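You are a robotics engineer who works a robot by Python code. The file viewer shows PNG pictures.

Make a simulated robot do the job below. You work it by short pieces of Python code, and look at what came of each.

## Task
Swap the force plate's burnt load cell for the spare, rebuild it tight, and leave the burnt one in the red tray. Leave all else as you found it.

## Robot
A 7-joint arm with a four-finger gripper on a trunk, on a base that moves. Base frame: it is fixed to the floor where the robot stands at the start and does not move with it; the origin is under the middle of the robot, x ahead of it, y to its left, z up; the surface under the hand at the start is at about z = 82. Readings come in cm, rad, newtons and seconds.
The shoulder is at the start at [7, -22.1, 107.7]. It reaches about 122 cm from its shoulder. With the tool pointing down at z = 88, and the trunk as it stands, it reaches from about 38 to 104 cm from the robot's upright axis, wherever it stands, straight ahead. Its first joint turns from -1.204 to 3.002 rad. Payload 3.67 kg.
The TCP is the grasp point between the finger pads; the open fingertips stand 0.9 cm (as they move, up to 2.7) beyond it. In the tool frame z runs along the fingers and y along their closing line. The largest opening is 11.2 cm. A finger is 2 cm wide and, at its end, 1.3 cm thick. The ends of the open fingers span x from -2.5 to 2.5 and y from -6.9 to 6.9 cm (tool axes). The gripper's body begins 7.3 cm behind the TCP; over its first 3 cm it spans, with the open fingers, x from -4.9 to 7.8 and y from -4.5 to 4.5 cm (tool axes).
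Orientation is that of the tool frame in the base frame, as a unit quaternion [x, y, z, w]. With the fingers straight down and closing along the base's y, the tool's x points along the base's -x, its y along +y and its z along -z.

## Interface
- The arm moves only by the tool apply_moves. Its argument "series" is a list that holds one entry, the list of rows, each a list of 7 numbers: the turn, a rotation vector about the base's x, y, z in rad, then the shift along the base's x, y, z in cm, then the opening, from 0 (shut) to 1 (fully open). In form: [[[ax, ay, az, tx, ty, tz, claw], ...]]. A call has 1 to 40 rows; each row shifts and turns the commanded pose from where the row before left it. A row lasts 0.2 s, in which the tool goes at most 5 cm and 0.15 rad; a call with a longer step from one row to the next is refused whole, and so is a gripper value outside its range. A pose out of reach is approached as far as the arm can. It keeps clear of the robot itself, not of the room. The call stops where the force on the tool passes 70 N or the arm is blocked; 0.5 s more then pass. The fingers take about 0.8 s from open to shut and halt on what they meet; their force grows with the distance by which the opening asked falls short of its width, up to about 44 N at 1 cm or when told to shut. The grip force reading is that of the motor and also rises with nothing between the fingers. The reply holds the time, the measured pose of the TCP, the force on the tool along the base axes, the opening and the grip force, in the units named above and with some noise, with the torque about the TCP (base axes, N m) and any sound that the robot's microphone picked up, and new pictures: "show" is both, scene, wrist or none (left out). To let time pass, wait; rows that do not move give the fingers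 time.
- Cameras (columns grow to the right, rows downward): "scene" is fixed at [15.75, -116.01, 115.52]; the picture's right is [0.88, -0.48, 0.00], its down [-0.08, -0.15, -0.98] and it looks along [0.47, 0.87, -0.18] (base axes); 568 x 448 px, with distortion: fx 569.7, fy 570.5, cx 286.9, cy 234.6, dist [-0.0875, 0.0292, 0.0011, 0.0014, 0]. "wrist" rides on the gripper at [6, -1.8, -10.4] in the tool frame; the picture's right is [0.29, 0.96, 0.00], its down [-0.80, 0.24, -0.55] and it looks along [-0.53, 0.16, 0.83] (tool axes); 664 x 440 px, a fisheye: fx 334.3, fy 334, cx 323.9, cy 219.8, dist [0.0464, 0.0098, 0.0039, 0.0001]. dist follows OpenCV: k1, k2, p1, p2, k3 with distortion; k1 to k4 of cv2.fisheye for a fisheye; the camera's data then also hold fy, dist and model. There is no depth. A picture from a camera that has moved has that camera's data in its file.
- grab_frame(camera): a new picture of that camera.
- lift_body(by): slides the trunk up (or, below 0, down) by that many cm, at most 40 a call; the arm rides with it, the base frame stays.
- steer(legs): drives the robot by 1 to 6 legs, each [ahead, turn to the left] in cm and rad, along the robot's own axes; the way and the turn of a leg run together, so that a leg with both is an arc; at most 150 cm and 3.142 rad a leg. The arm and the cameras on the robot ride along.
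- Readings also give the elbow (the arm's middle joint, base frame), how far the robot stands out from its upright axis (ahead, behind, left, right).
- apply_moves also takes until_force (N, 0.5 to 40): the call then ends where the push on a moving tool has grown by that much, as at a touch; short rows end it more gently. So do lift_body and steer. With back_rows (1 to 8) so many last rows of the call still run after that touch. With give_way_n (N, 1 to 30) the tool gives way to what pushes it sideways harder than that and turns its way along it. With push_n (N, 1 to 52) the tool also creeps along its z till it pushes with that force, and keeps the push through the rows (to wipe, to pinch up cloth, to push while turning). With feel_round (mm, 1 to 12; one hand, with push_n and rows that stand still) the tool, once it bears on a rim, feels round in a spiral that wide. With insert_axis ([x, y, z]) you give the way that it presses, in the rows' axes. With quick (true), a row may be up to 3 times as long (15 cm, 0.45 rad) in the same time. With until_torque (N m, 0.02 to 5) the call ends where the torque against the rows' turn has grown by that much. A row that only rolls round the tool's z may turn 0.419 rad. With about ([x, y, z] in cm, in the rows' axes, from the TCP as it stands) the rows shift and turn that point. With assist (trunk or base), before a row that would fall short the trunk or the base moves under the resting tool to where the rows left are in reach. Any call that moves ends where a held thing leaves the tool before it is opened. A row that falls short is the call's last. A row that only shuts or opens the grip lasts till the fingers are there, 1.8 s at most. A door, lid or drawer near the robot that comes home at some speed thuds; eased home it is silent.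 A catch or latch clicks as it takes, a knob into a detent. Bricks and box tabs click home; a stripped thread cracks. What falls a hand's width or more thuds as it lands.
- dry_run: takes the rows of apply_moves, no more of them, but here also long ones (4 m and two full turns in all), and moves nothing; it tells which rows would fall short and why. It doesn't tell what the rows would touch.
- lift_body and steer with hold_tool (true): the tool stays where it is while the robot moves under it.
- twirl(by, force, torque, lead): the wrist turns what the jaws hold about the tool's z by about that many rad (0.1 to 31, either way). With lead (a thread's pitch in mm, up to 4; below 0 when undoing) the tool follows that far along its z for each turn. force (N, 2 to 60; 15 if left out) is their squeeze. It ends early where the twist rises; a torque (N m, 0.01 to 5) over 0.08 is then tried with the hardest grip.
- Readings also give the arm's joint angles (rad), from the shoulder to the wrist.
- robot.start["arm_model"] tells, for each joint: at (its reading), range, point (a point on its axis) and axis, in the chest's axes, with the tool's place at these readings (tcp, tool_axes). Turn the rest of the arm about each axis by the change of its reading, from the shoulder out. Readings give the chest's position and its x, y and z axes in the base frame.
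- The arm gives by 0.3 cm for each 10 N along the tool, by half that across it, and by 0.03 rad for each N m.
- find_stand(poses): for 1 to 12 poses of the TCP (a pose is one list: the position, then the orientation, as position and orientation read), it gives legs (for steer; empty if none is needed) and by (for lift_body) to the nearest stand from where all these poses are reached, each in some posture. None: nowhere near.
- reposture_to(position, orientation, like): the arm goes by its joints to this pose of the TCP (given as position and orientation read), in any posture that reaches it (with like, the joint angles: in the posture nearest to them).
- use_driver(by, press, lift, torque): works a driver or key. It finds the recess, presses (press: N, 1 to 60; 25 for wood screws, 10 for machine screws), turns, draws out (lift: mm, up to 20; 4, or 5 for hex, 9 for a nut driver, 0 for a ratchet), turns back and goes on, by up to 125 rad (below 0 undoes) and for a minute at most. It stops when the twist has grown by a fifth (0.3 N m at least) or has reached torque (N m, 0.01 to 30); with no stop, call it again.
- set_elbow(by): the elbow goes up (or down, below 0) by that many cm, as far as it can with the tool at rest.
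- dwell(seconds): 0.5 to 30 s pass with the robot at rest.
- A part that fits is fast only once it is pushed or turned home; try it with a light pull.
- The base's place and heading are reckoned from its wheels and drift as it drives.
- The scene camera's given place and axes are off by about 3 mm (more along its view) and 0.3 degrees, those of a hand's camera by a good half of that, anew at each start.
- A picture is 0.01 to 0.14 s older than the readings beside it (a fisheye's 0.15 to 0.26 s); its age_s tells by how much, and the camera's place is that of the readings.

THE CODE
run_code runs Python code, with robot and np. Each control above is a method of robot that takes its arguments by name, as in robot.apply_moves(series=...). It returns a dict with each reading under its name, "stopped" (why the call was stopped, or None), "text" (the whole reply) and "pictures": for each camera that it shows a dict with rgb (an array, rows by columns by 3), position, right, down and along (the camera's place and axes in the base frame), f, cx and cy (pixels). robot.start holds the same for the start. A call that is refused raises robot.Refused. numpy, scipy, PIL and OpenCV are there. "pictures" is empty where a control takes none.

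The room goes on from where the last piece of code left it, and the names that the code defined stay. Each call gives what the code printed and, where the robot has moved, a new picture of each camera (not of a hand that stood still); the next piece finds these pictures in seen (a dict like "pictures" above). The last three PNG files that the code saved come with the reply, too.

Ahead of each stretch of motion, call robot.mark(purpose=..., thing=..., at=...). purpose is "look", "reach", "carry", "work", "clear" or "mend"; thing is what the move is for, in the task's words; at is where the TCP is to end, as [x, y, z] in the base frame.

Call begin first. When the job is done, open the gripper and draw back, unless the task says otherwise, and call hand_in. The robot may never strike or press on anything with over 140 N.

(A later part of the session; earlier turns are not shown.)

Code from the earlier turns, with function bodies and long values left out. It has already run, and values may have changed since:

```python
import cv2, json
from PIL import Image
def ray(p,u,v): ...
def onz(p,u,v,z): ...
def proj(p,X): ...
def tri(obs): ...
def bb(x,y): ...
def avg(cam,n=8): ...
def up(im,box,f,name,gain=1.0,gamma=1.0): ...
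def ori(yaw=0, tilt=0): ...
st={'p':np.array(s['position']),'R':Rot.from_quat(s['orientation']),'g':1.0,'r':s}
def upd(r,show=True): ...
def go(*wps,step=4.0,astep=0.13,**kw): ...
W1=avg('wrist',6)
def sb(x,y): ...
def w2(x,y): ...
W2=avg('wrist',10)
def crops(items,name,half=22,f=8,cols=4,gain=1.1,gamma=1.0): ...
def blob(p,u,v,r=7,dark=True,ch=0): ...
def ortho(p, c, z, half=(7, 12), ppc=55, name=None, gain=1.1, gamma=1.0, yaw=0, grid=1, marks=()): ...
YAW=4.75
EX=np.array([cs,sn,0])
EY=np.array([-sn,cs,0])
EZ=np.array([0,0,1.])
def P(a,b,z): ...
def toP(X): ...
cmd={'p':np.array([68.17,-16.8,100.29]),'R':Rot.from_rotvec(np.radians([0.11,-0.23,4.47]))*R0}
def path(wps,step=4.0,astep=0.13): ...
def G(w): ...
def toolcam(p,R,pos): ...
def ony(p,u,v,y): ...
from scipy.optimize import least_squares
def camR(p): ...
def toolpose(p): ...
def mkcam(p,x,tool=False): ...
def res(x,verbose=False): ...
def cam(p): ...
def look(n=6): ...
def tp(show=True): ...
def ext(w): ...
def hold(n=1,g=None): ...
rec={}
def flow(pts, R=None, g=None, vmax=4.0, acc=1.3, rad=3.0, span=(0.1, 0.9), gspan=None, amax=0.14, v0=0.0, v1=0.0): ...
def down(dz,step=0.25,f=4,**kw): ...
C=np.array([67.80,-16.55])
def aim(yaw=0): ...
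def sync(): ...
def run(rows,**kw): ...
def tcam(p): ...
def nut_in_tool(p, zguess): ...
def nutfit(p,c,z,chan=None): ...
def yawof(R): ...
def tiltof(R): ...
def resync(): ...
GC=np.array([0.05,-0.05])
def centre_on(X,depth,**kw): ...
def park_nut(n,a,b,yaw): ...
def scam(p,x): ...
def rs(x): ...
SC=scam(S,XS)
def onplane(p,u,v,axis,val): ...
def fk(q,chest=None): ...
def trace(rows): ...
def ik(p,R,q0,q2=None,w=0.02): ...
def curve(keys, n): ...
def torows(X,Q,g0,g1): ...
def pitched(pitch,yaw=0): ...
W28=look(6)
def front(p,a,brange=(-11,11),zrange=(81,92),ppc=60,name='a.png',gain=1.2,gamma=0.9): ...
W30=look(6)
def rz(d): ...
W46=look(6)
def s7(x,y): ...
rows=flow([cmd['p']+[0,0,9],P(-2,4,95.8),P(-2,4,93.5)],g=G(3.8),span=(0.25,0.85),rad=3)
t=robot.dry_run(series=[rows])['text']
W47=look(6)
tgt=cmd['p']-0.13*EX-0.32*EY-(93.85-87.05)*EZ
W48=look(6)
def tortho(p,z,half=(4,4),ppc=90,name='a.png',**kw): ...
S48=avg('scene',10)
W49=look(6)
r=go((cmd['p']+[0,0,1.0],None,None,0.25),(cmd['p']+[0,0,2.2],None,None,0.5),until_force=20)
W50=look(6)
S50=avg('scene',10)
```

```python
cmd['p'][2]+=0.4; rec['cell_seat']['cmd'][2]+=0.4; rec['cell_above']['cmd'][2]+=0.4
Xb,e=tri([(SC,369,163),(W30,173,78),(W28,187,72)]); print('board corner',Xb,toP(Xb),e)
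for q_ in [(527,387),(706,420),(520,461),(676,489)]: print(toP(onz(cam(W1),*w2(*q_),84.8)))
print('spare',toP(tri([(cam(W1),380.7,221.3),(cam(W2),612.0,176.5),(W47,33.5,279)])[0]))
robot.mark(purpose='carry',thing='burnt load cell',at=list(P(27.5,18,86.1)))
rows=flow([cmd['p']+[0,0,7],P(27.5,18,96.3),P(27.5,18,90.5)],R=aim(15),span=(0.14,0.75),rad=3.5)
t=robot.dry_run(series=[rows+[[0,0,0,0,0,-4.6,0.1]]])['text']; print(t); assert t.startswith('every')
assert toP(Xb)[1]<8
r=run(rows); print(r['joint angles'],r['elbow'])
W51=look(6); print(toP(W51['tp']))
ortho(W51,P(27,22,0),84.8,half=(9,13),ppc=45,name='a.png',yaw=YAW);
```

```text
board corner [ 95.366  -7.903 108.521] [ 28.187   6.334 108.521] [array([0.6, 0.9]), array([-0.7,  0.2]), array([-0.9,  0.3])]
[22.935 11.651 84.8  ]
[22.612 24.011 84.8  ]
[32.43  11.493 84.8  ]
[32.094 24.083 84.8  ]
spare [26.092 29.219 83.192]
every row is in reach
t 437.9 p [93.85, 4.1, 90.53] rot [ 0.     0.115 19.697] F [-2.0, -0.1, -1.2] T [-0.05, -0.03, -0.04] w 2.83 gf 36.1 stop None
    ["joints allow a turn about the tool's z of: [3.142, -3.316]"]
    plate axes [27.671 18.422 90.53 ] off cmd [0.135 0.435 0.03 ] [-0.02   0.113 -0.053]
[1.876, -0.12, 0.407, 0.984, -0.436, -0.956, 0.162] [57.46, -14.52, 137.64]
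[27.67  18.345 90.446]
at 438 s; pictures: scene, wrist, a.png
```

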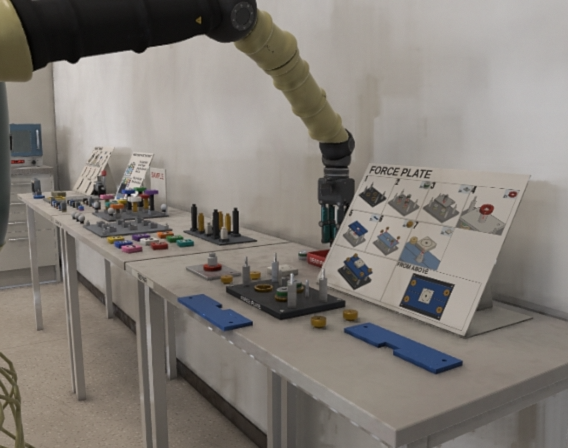

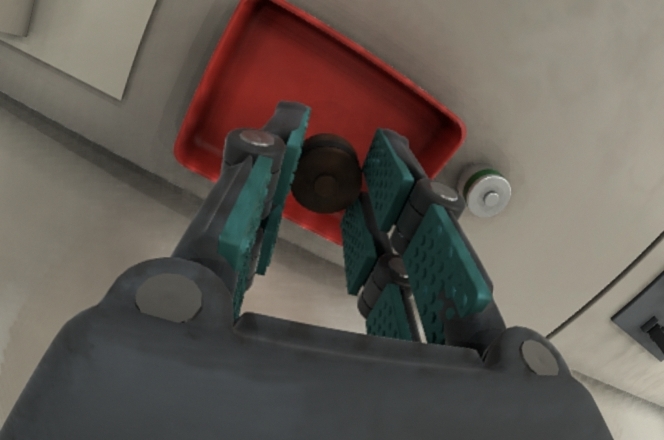

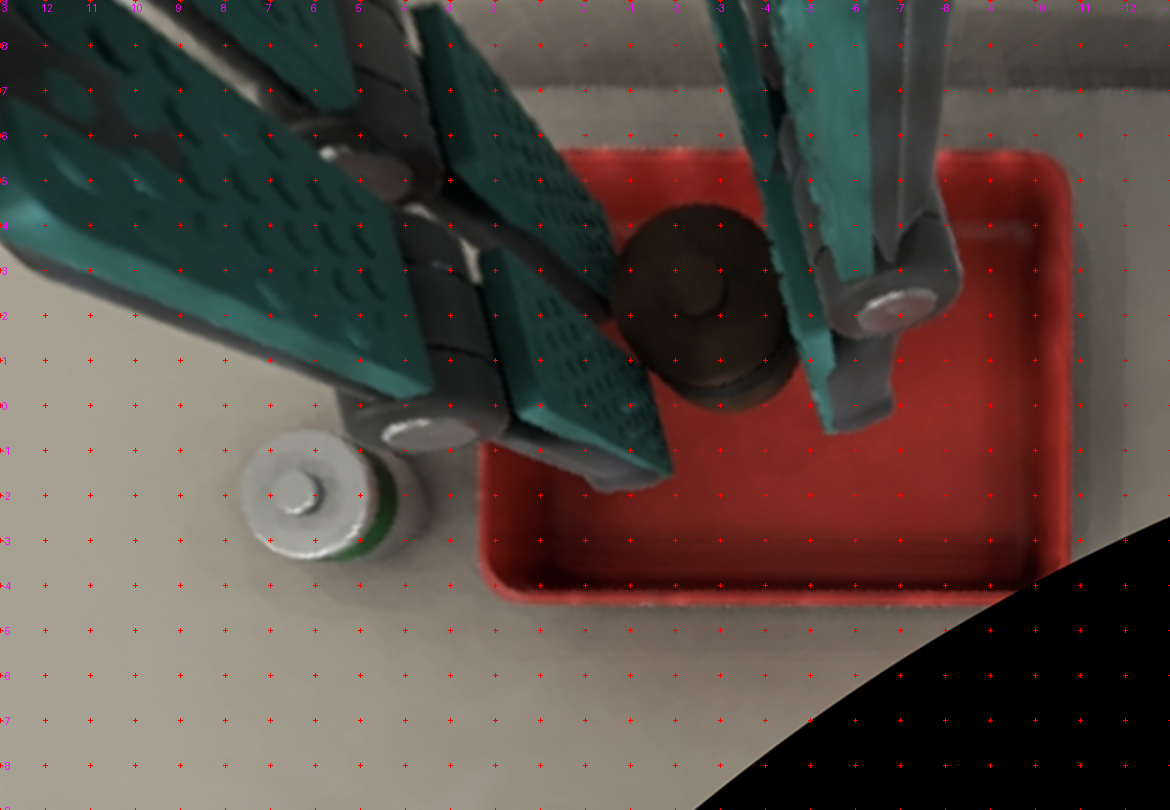

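```python
run(flow([cmd['p']-[0,0,3.4]],vmax=1.8,acc=0.9))
r=down(1.6,step=0.25,f=3.5)
assert r['stopped']
robot.mark(purpose='clear',thing='burnt load cell',at=list(cmd['p']+[0,0,5]))
run(hold(1,G(4.0)))
robot.mark(purpose='reach',thing='spare load cell',at=list(P(25.1,28.65,85.85)))
rows=flow([cmd['p']+[0,0,6.5],P(25.0,28.3,92.6),P(25.0,28.3,89.3)],R=rec['cell_seat']['R'],span=(0.2,0.95),rad=2.5,amax=0.145)
t=robot.dry_run(series=[rows+[[0,0,0,0,0,-3.6,0.3]]])['text']; print(t); assert t.startswith('every')
r=run(rows); print(r['joint angles'],r['elbow'])
W52=look(6); print(toP(W52['tp']))
tortho(W52,W52['tp'][2]-84.25,gain=1.1,gamma=0.9,marks=[(GC[0],GC[1],1.5)]);
```

```text
t 438.9 p [93.74, 3.68, 86.98] rot [ 0.     0.115 19.697] F [0.6, 0.5, -0.4] T [-0.02, 0.01, -0.04] w 2.83 gf 36.6 stop None
    ["joints allow a turn about the tool's z of: [3.142, -3.316]"]
    plate axes [27.526 18.012 86.98 ] off cmd [ 0.025  0.015 -0.12 ] [-0.02   0.113 -0.053]
t 440.6 p [93.72, 3.76, 86.22] rot [ 0.     0.    19.697] F [0.6, -0.9, 2.1] T [0.03, 0.0, 0.0] w 2.83 gf 36.5 stop stopped in row 6: the force on the tool changed by as much as was asked; the commanded pose now lies on the row's line, as far along as the tool got
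    ["joints allow a turn about the tool's z of: [3.142, -3.316]", "stopped in row 6: the force on the tool changed by as much as was asked; the commanded pose now lies on the row's line, as far along as the tool got"]
    plate axes [27.513 18.094 86.22 ] off cmd [0.005 0.095 0.   ] [ 0.    -0.    -0.053]
t 441.2 p [93.76, 3.76, 86.06] rot [ 0.     0.    19.697] F [0.6, 0.0, -0.5] T [0.02, -0.01, 0.0] w 4.04 gf 0.1 stop None
    ['mean force: [0.06, 0.26, 0.74]', "joints allow a turn about the tool's z of: [3.142, -3.316]"]
    plate axes [27.553 18.091 86.06 ] off cmd [ 0.045  0.095 -0.16 ] [ 0.    -0.    -0.053]
every row is in reach
t 444.2 p [90.45, 13.84, 89.11] rot [-0.     0.129 94.62 ] F [-0.3, -0.6, -1.0] T [-0.02, 0.01, -0.03] w 4.04 gf 0.0 stop None
    ["joints allow a turn about the tool's z of: [4.189, -2.269]"]
    plate axes [25.089 28.41  89.11 ] off cmd [ 0.079  0.117 -0.19 ] [-0.105  0.111  0.131]
[1.808, -0.15, 0.627, 0.967, -0.696, -1.011, -0.925] [57.47, -12.38, 134.51]
[25.144 28.473 89.097]
at 444 s; pictures: scene, wrist, a.png
```

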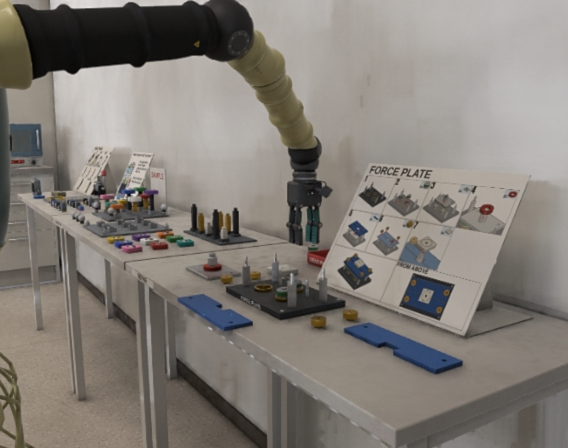

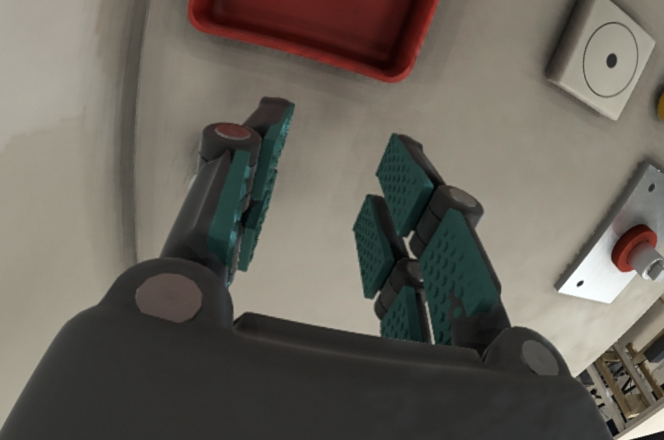

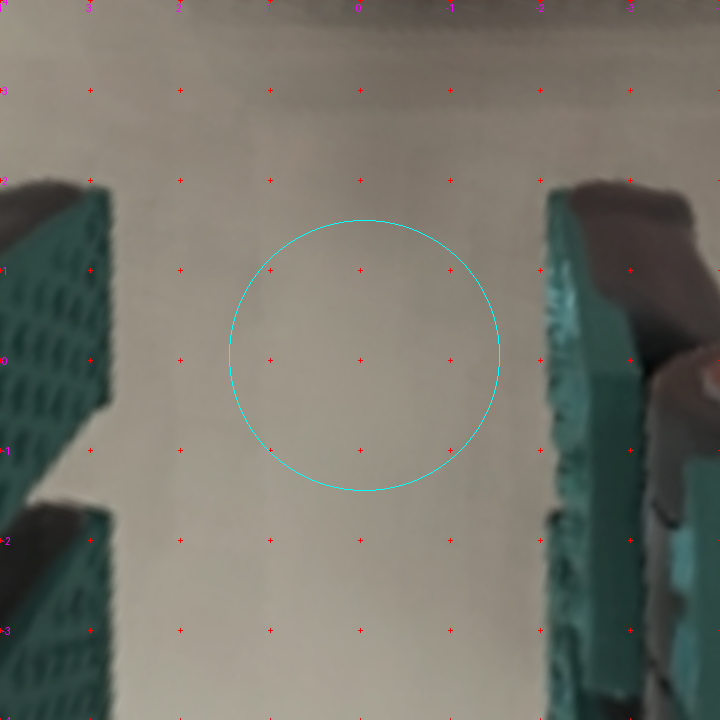

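```python
up(W52['rgb'],(0,0,664,440),2,'a.png',1.1)
up(W52['rgb'],(150,90,300,300),5,'b.png',1.2)
S52=avg('scene',12); up(S52['rgb'],(260,200,350,280),11,'c.png',1.2,0.9)
print(st['r']['text'])
```

```text
t: 444.2
position: [90.45, 13.84, 89.11]
orientation: [0.735, -0.678, 0.0, 0.001]
contact_force: [-0.3, -0.6, -1.0]
ft_torque: [-0.02, 0.01, -0.03]
gripper_width: 4.04
gripper_force: 0.0
joint angles: [1.808, -0.15, 0.627, 0.967, -0.696, -1.011, -0.925]
elbow: [57.47, -12.38, 134.51]
joints allow a turn about the tool's z of: [4.189, -2.269]
trunk travel left (down, up): [-70.3, 13.7]
robot x, y, heading: [-0.11, 0.0, -0.002]
stands out: [97.3, 28.0, 30.0, 30.0]
chest position: [-0.01, 0.03, 125.37]
chest axes: [[1.0, 0.0, -0.0004], [0.0, 1.0, 0.0], [0.0004, 0.0, 1.0]]
at 444 s; pictures: a.png, b.png, c.png
```

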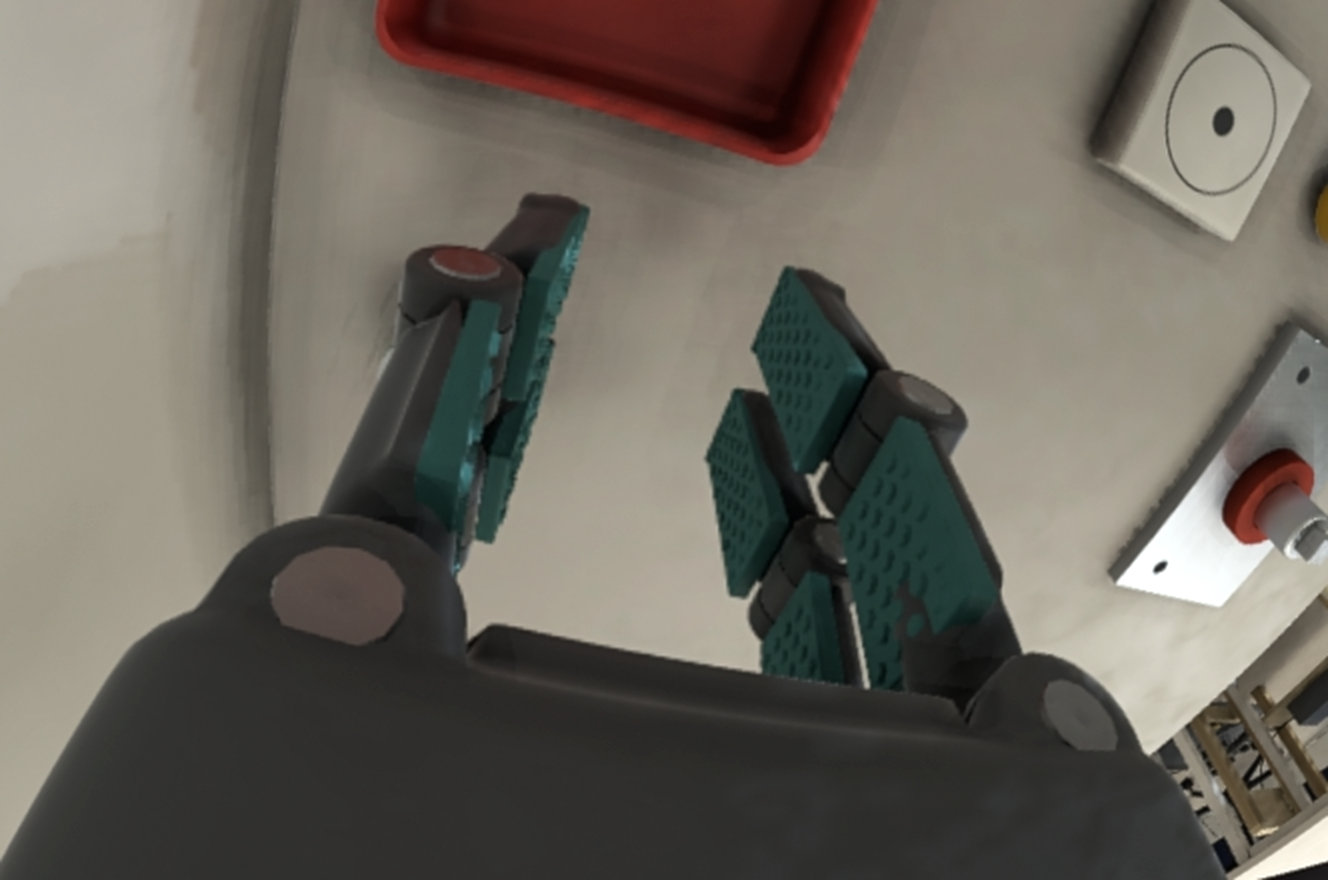

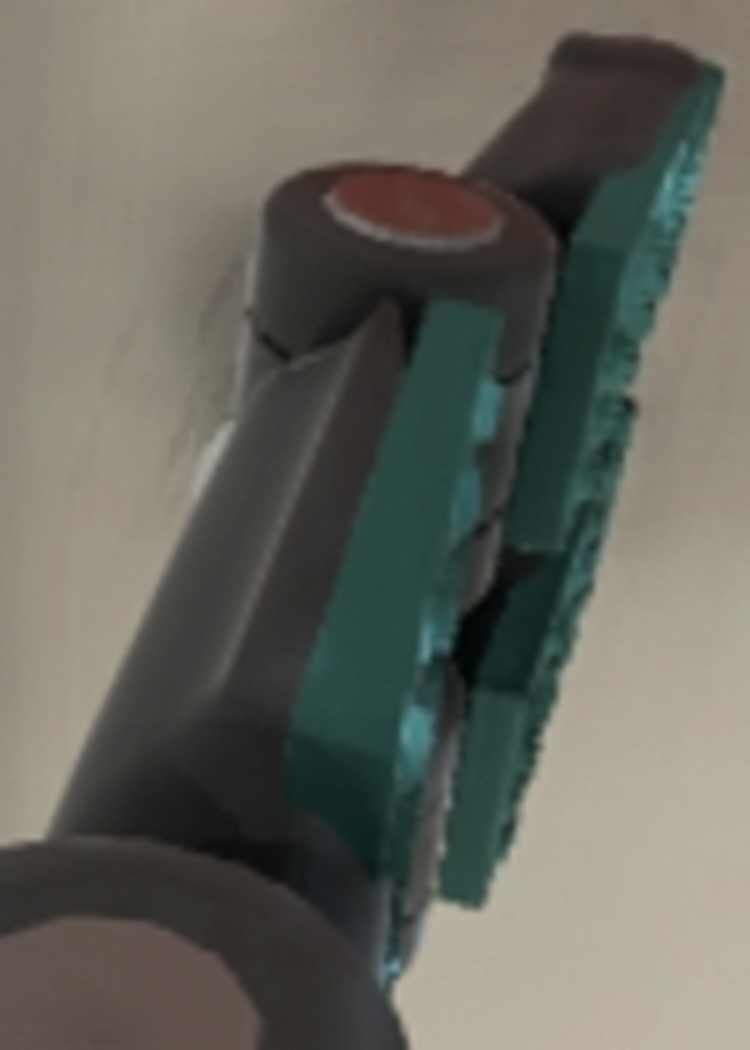

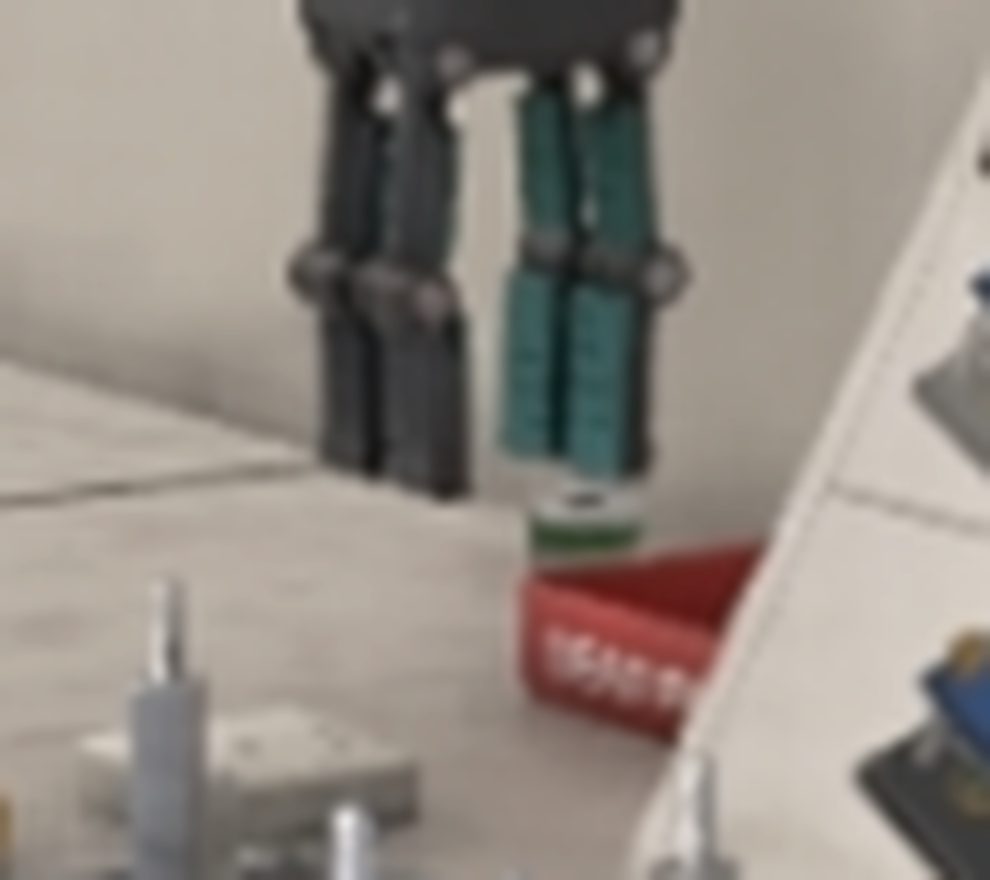

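```python
def s11(x,y): return (260+(x+.5)/11-.5,200+(y+.5)/11-.5)
print('old by scene',onplane(SC,*sb(748,100),2,84.5), 'new',onplane(SC,*s11(585,496),2,84.5))
print('wrist glimpse',[toP(onz(W52,150+x/5,90+y/5,84.25)) for x,y in [(228,422),(205,455),(196,495)]], toP(onz(W52,150+248/5,90+280/5,82.3)))
print('old by wrist',toP(onz(W51,491,198,84.55)))
ortho(W52,P(27,27,0),84.25,half=(9,9),ppc=50,name='a.png',yaw=YAW);
a=np.concatenate([S50['rgb'][240:272,292:330],S52['rgb'][240:272,292:330]],1); up(a,(0,0,76,32),16,'b.png',1.2)
```

```text
old by scene [24.364 28.197 84.5  ] new [31.525 33.609 84.5  ]
wrist glimpse [array([31.415, 31.556, 84.25 ]), array([31.635, 32.022, 84.25 ]), array([31.695, 32.546, 84.25 ])] [31.93  30.801 82.3  ]
old by wrist [25.069 28.578 84.55 ]
at 444 s; pictures: a.png, b.png
```

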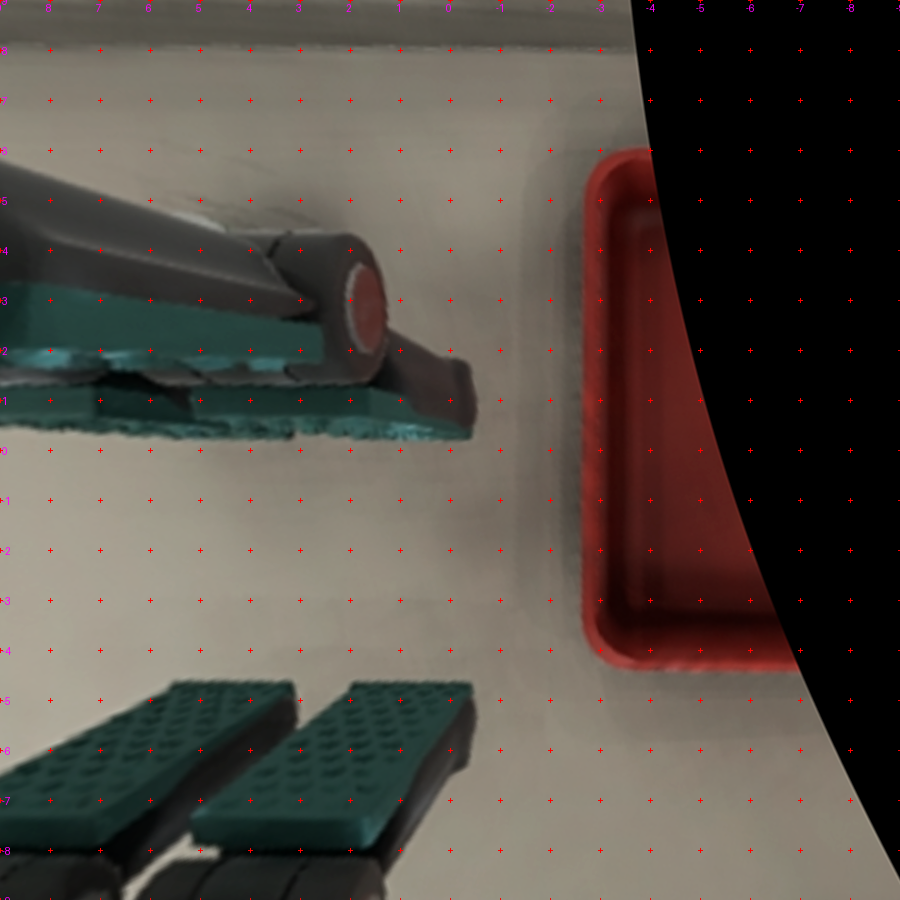

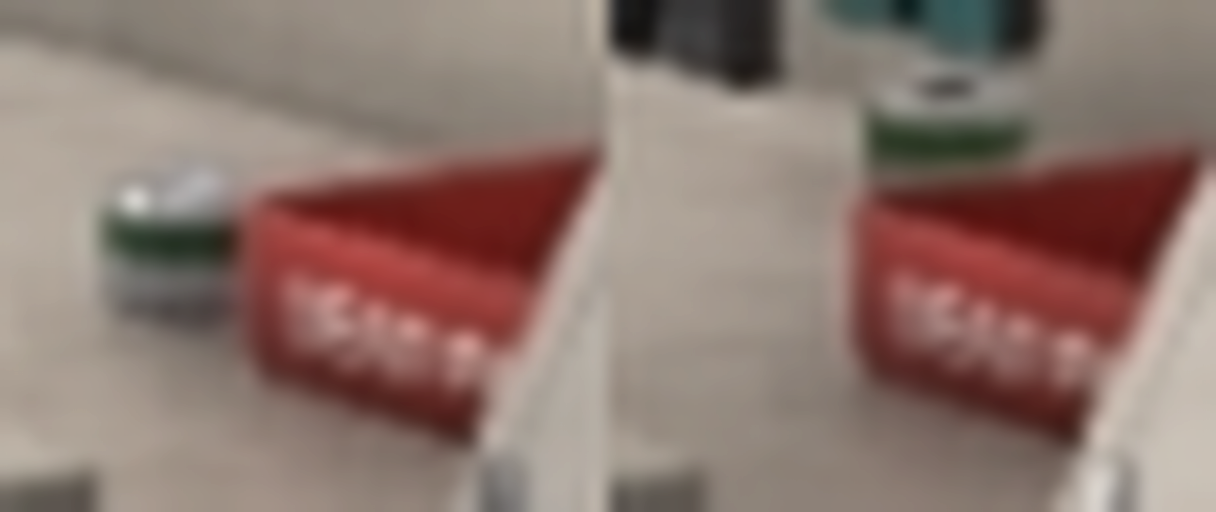

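```python
robot.mark(purpose='mend',thing='spare load cell',at=list(P(30.3,32.2,85.85)))
rows=flow([P(30.2,32.1,89.3)],vmax=2.5)
t=robot.dry_run(series=[rows+[[0,0,0,0,0,-3.6,0.3]]])['text']; print(t); assert t.startswith('every')
r=run(rows); print(r['joint angles'],r['elbow'])
W53=look(6); print(toP(W53['tp']))
tortho(W53,W53['tp'][2]-84.25,gain=1.1,gamma=0.9,marks=[(GC[0],GC[1],1.5)]);
```

```text
every row is in reach
t 445.6 p [95.03, 17.96, 88.95] rot [-0.     0.257 94.62 ] F [-0.5, -0.1, -0.1] T [0.0, 0.0, -0.05] w 4.04 gf 0.1 stop None
    ["joints allow a turn about the tool's z of: [4.189, -1.92]"]
    plate axes [29.994 32.137 88.95 ] off cmd [-0.208  0.019 -0.35 ] [-0.189  0.189  0.131]
[1.662, -0.264, 0.635, 0.592, -0.668, -1.18, -1.031] [56.76, -6.42, 126.65]
[30.037 32.13  88.97 ]
at 446 s; pictures: scene, wrist, a.png
```

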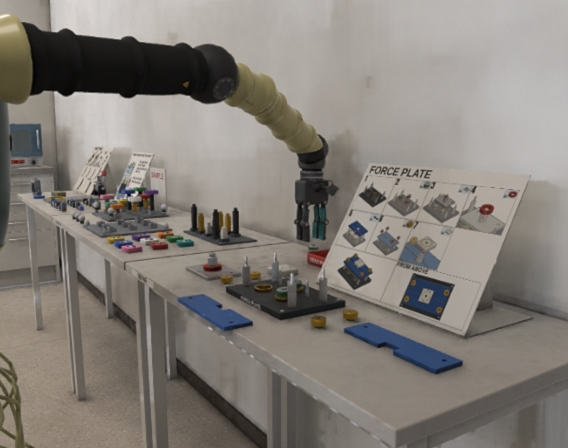

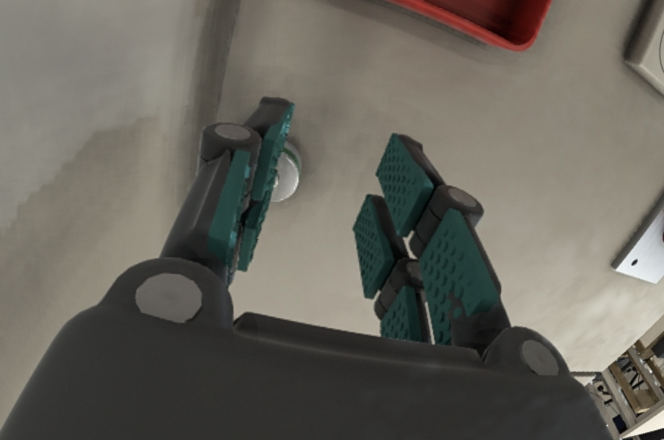

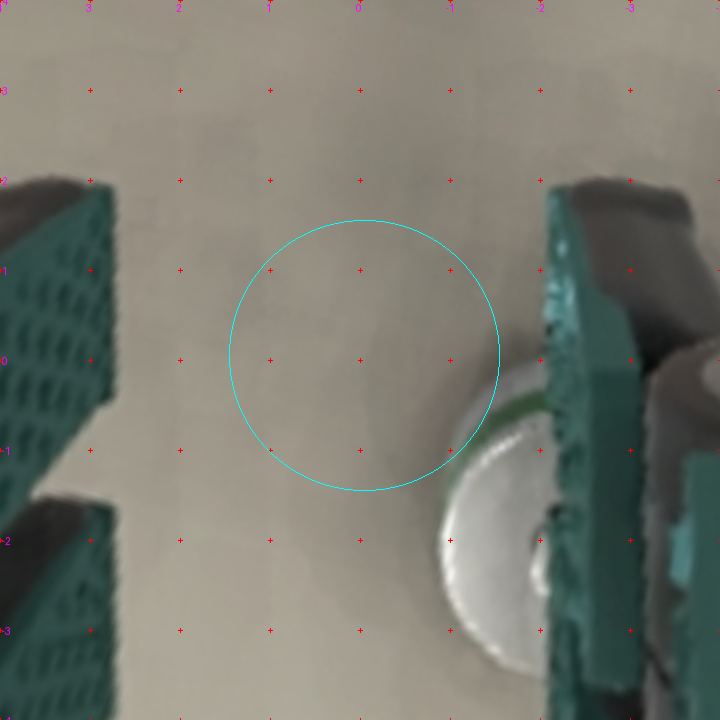

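```python
S53=avg('scene',8)
a=np.concatenate([S52['rgb'][235:267,295:333],S53['rgb'][235:267,295:333]],1); up(a,(0,0,76,32),16,'b.png',1.2)
up(S53['rgb'],(90,270,300,448),5,'a.png',1.3,0.8)
ortho(W53,P(33,33,0),82.05,half=(9,9),ppc=50,name='c.png',yaw=YAW);
q=np.array(st['r']['joint angles'])
for j4 in (0.035,0.2,0.4,0.6):
    q2=q.copy(); q2[3]=j4; pp,_=fk(q2); print(j4,np.linalg.norm(pp[5]-pp[1]))
d=2.3*EX+2.1*EY
print(robot.dry_run(series=[[[0,0,0,*map(float,d),0.35],[0,0,0,0,0,-3.2,0.35]]])['text'])
print(robot.find_stand(poses=[[*P(32.4,34.2,85.8),*cmd['R'].as_quat()],[*P(32.4,34.2,90),*cmd['R'].as_quat()]])['text'])
```

```text
0.035 100.12206755380208
0.2 100.23906577245748
0.4 99.46844371082621
0.6 97.7055888549258
would fall short: row 1, 2 (row 1: joint 2 at its end (1 is at the shoulder); short by 0.5 cm and 0.0 rad; the last pose is in reach with the trunk moved by -10.0 cm; with assist the robot looks for a place from which the rows are in reach)
legs: [[0.0, 0.321], [23.72, 0.0], [0.0, -0.321]]
by: 0.0
at 446 s; pictures: scene, wrist, b.png, a.png, c.png
```

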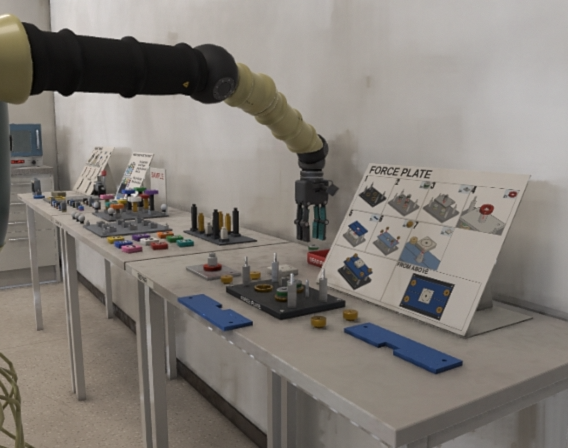

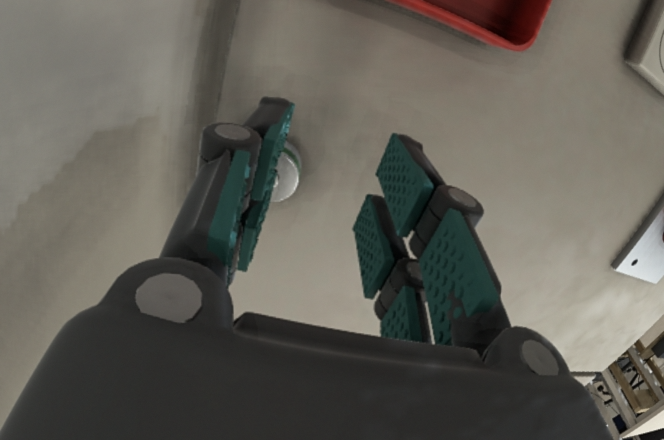

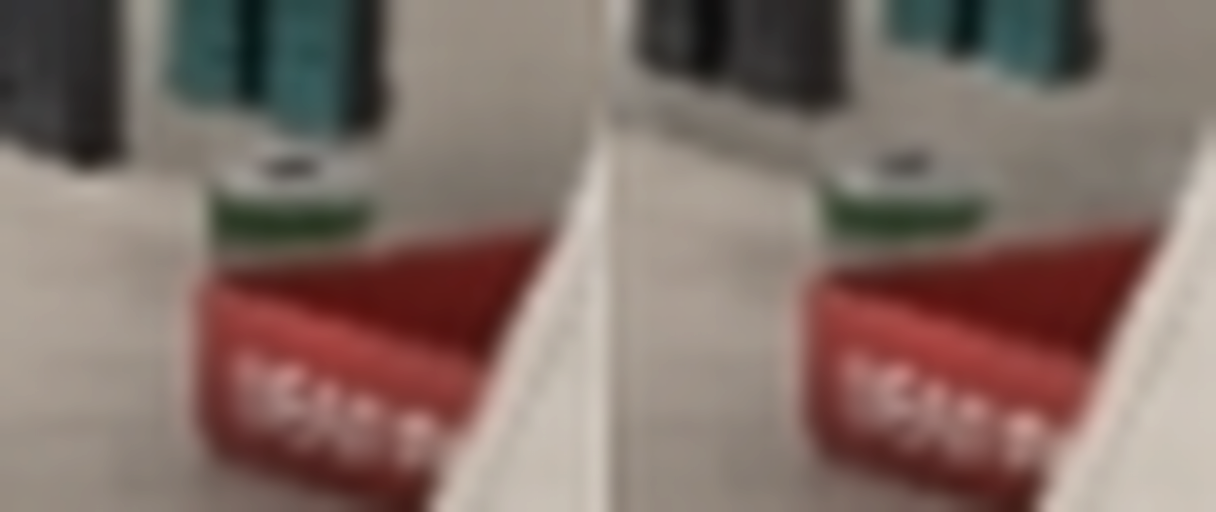

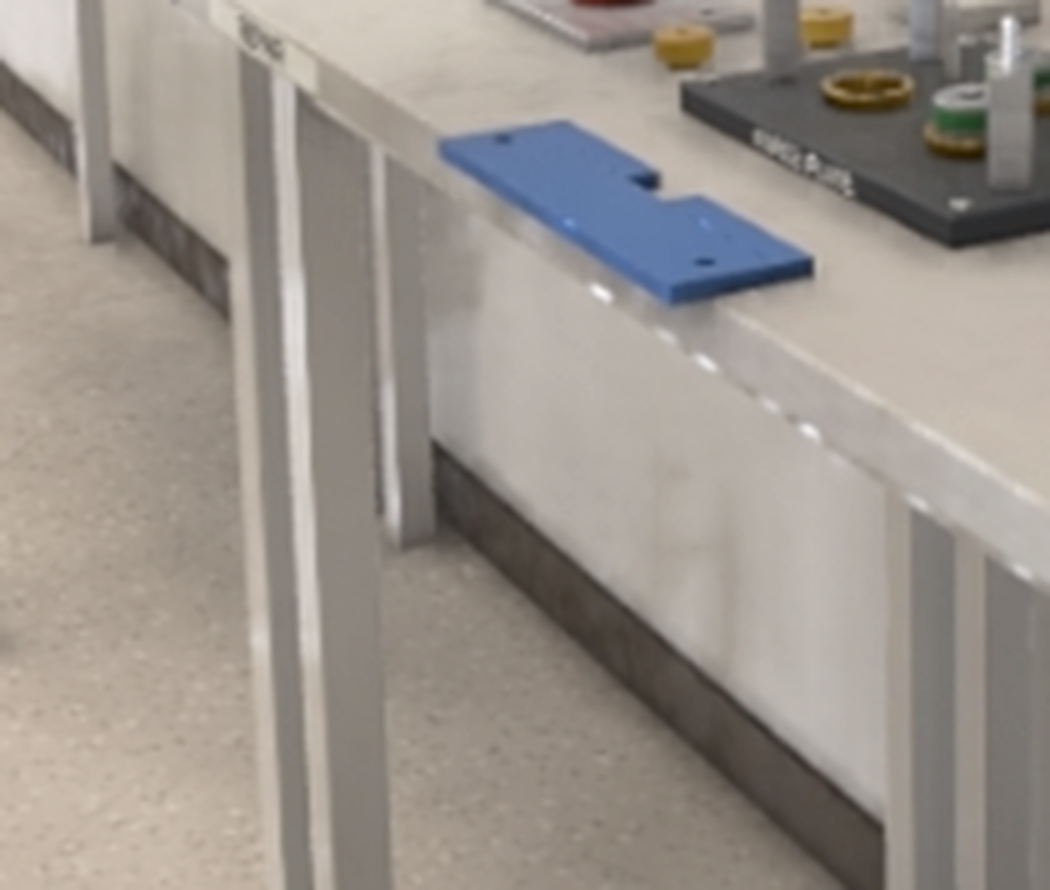

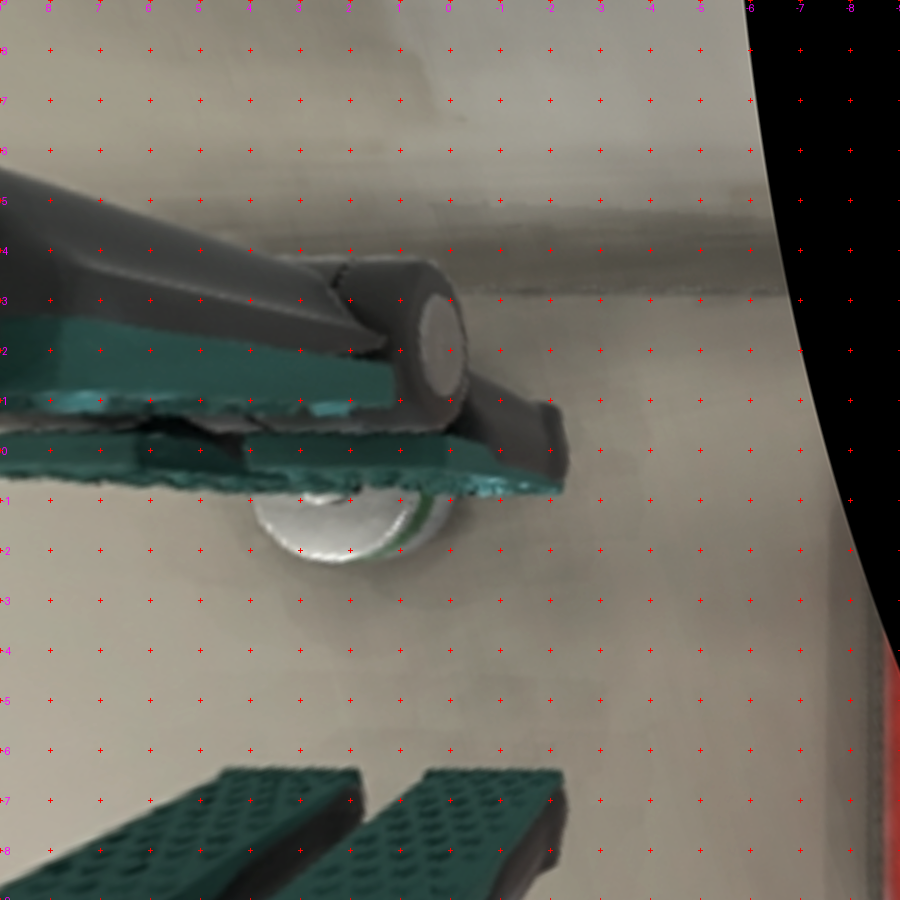

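```python
for x,y in [(442,520),(640,705),(838,888),(120,215),(228,318)]: print(onplane(SC,90+(x+.5)/5-.5,270+(y+.5)/5-.5,2,0.0))
front_w=lambda p,a,n: front(p,a,brange=(20,50),zrange=(72,92),ppc=25,name=n,gain=1.5,gamma=1.6)
ims=[]
for p in (W52,W53):
    front_w(p,38.0,'t.png'); ims.append(np.array(Image.open('t.png')))
Image.fromarray(np.concatenate(ims,1)).save('a.png')
import os; os.remove('t.png')
```

```text
[ 36.307 152.913  -0.   ]
[ 35.917 108.147   0.   ]
[35.635 74.002  0.   ]
[ 37.32 266.53   0.  ]
[ 36.893 220.433  -0.   ]
at 446 s; pictures: a.png
```

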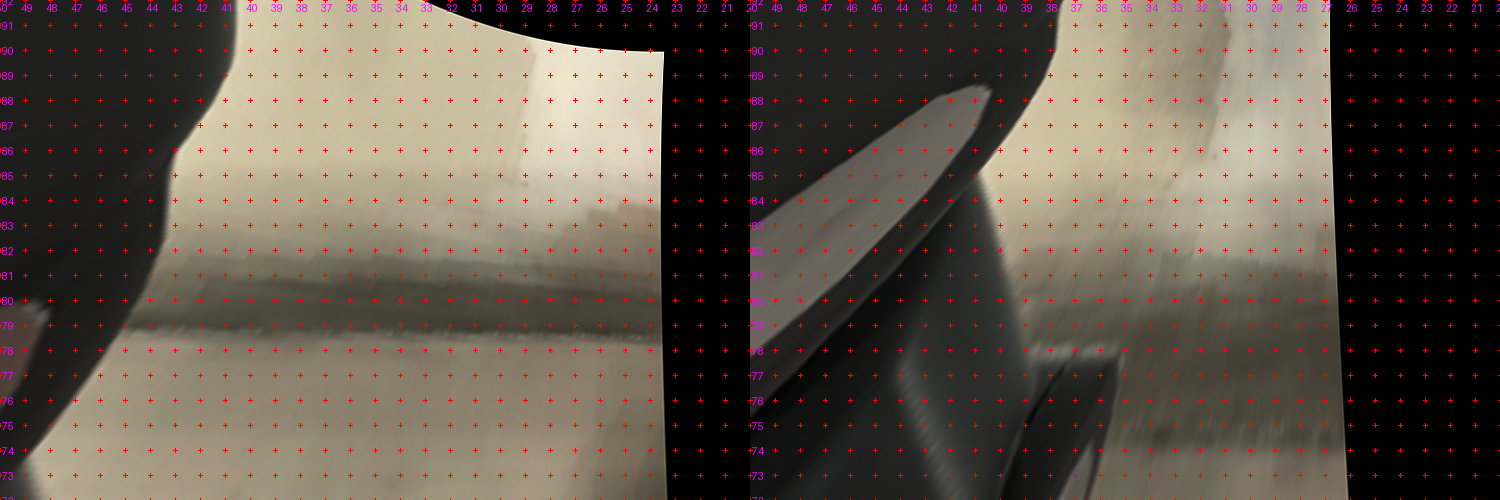

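```python
def circfit(p,c,z,r0,sect=(0,360),span=0.35,sign=-1,show=False):
    # circle through the strongest brightness edge near radius r0
    c=np.array(c[:2],float)
    for it in range(3):
        th=np.radians(np.arange(sect[0],sect[1],4.)); rr=np.arange(r0-span,r0+span,0.01)
        X=np.stack([c[0]+np.outer(np.cos(th),rr),c[1]+np.outer(np.sin(th),rr),np.full((len(th),len(rr)),z)],-1)
        q=proj(p,X.reshape(-1,3)).reshape(len(th),len(rr),2).astype(np.float32)
        im=cv2.remap(p['rgb'].astype(np.float32),q[...,0],q[...,1],cv2.INTER_CUBIC).mean(-1)
        gr=np.gradient(cv2.GaussianBlur(im,(0,0),2),axis=1); gr=np.abs(gr) if sign==0 else sign*gr
        k=gr.argmax(1); pts=c+rr[k][:,None]*np.stack([np.cos(th),np.sin(th)],1)
        ff=least_squares(lambda x:np.hypot(*(pts-x[:2]).T)-x[2],[*c,r0],loss='cauchy',f_scale=0.02); c=ff.x[:2]
    return np.array([*c,z]),ff.x[2]
c,r_=circfit(tcam(W53),(-2.05,-2.35),4.72,1.5,sect=(20,160)); print(c,r_)
SP=cmd['p']+cmd['R'].apply(c); print('spare top, commanded frame',toP(SP))
def test(wps):
    rw=path(wps,step=3); return robot.dry_run(series=[rw])['text'][:200]
for yw,tl,offx in [(0,0,-1.5),(0,8,0),(0,12,0),(20,10,0),(20,6,-1.5),(20,0,-1.5)]:
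    R=ori(YAW+yw,tl); tcp=SP-R.apply([offx,0,1.6])
    print(yw,tl,offx,test([(tcp+[0,0,3.4],R,G(4)),(tcp,R)]))
```

```text
[-2.121 -2.359  4.72 ] 1.4622838521810801
spare top, commanded frame [32.572 34.212 84.582]
0 0 -1.5 every row is in reach
0 8 0 every row is in reach
0 12 0 every row is in reach
20 10 0 every row is in reach
20 6 -1.5 every row is in reach
20 0 -1.5 every row is in reach
at 446 s; pictures: scene, wrist
```

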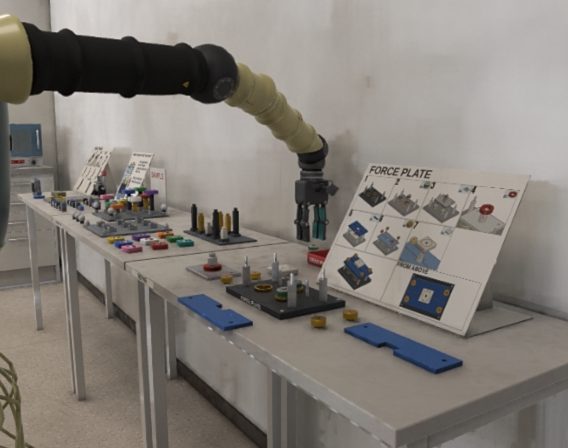

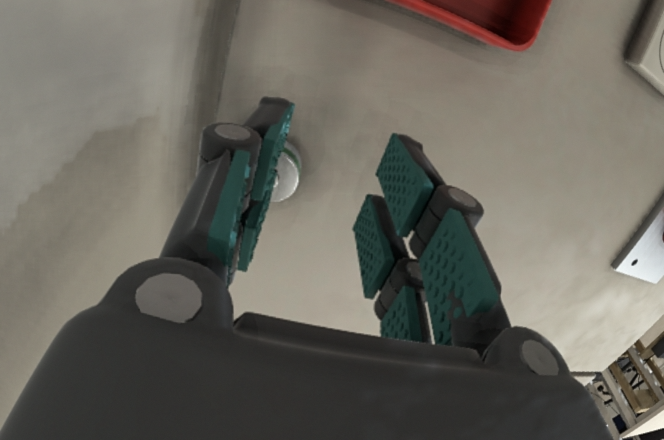

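```python
RS=ori(YAW,3)
OFFX=-1.55
robot.mark(purpose='reach',thing='spare load cell',at=list(SP-RS.apply([OFFX,0,1.55])))
tcp=SP-RS.apply([OFFX,-0.05,1.55])
rows=path([(P(29.9,33.2,89.3),ori(YAW+40,2),G(4.1)),(tcp+[0,0,2.9],RS,G(4.2))],astep=0.14)
t=robot.dry_run(series=[rows+[[0,0,0,0,0,-3.0,0.35]]])['text']; print(t); assert t.startswith('every')
r=run(rows); print(r['joint angles'],r['elbow'])
W54=look(6); print(toP(W54['tp']))
ortho(W54,P(32,34,0),84.25,half=(4,4),ppc=90,name='a.png',yaw=YAW);
c,r_=circfit(W54,P(32.4,34.2,0),84.25,1.5,sign=0); print(toP(c),r_,W54['tR'].inv().apply(c-W54['tp']))
```

```text
every row is in reach
t 448.7 p [95.76, 20.3, 88.94] rot [ 0.229 -3.324  4.585] F [0.1, -0.3, 0.6] T [-0.01, 0.02, 0.03] w 4.12 gf 0.4 stop None
    ["joints allow a turn about the tool's z of: [2.443, -3.491]"]
    plate axes [30.915 34.408 88.94 ] off cmd [-0.039  0.144 -0.009] [ 0.122 -0.32  -0.162]
[1.677, -0.342, 0.44, 0.555, -0.469, -1.11, 0.503] [55.6, -3.3, 126.93]
[30.965 34.23  88.803]
[32.194 34.09  84.25 ] 1.484988385577206 [-0.959 -0.148  4.617]
at 449 s; pictures: scene, wrist, a.png
```

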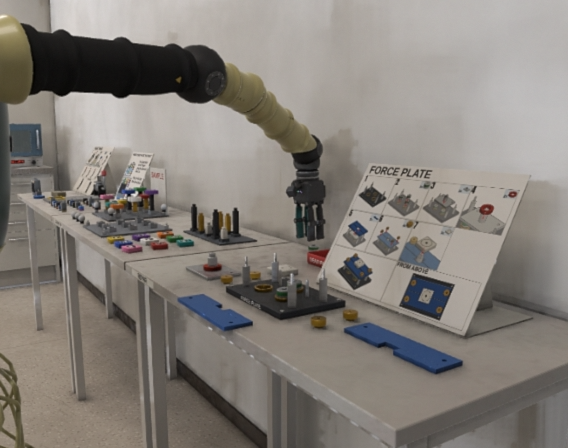

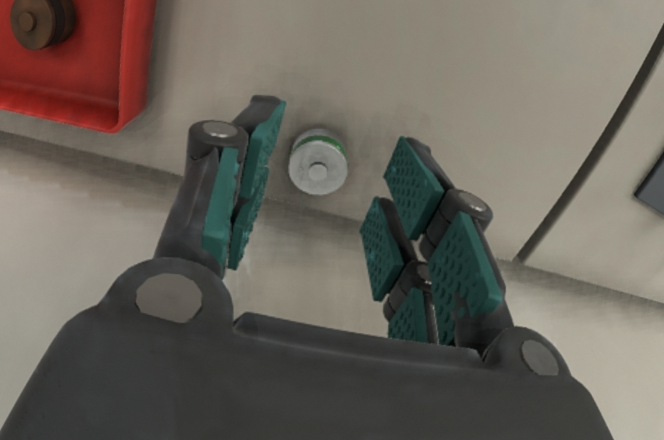

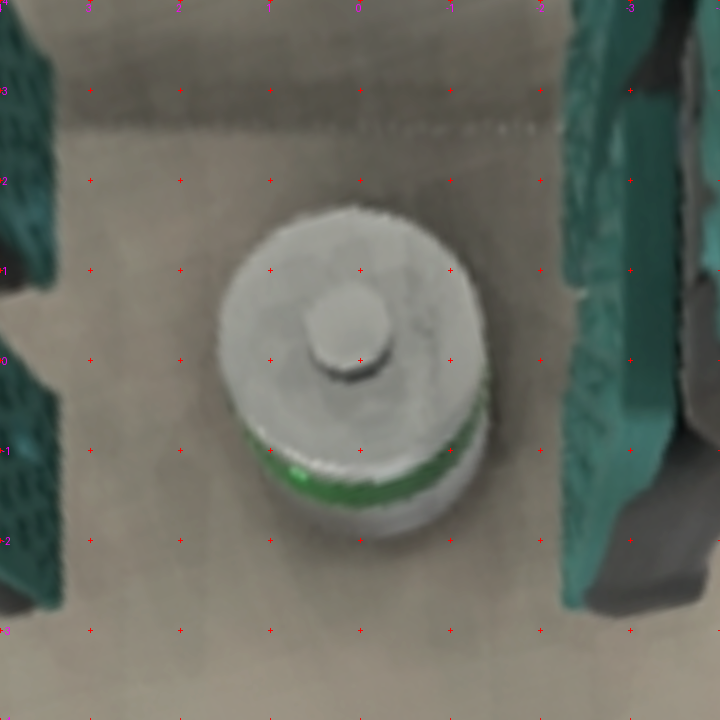

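```python
tgt=cmd['p']-0.33*EX-0.09*EY-3.02*EZ
r=go((tgt+[0,0,1.5],None,G(4.0),0.6),(tgt,None,None,0.5),until_force=5)
assert not r['stopped']
W55=look(6); print(toP(W55['tp']))
c,r_=circfit(W55,P(32.2,34.1,0),84.25,1.5,sign=0); ct=W55['tR'].inv().apply(c-W55['tp']); print(toP(c),r_,ct)
assert abs(ct[0]+1.5)<0.4 and abs(ct[1])<0.3
robot.mark(purpose='carry',thing='spare load cell',at=list(P(-2,2.3,87)))
run(hold(2,G(2.0)))
W56=look(6); c,r_=circfit(W56,P(32.2,34.1,0),84.25,1.5,sign=0); ct=W56['tR'].inv().apply(c-W56['tp']); print(toP(c),r_,ct)
up(np.concatenate([W55['rgb'][:330,170:510],W56['rgb'][:330,170:510]],1),(0,0,680,330),2,'a.png',1.2,0.9)
```

```text
t 450.4 p [95.44, 20.19, 85.88] rot [ 0.229 -3.324  4.585] F [-0.3, -0.5, -0.5] T [0.02, -0.01, 0.01] w 4.03 gf 0.1 stop None
    ["joints allow a turn about the tool's z of: [2.443, -3.491]"]
    plate axes [30.587 34.325 85.88 ] off cmd [-0.038  0.151 -0.049] [ 0.122 -0.32  -0.162]
[30.577 34.136 85.875]
[32.182 34.091 84.25 ] 1.4900160043468929 [-1.506 -0.049  1.716]
t 451.2 p [95.42, 20.21, 85.88] rot [ 0.229 -3.324  4.585] F [0.2, -0.2, 0.0] T [-0.05, -0.01, 0.03] w 2.96 gf 35.3 stop None
    ['mean force: [-0.12, -0.07, 0.16]', "joints allow a turn about the tool's z of: [2.443, -3.491]"]
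    plate axes [30.569 34.347 85.88 ] off cmd [-0.058  0.171 -0.049] [ 0.122 -0.32  -0.162]
[32.24  34.134 84.25 ] 1.542429049671426 [-1.581 -0.028  1.716]
at 451 s; pictures: scene, wrist, a.png
```

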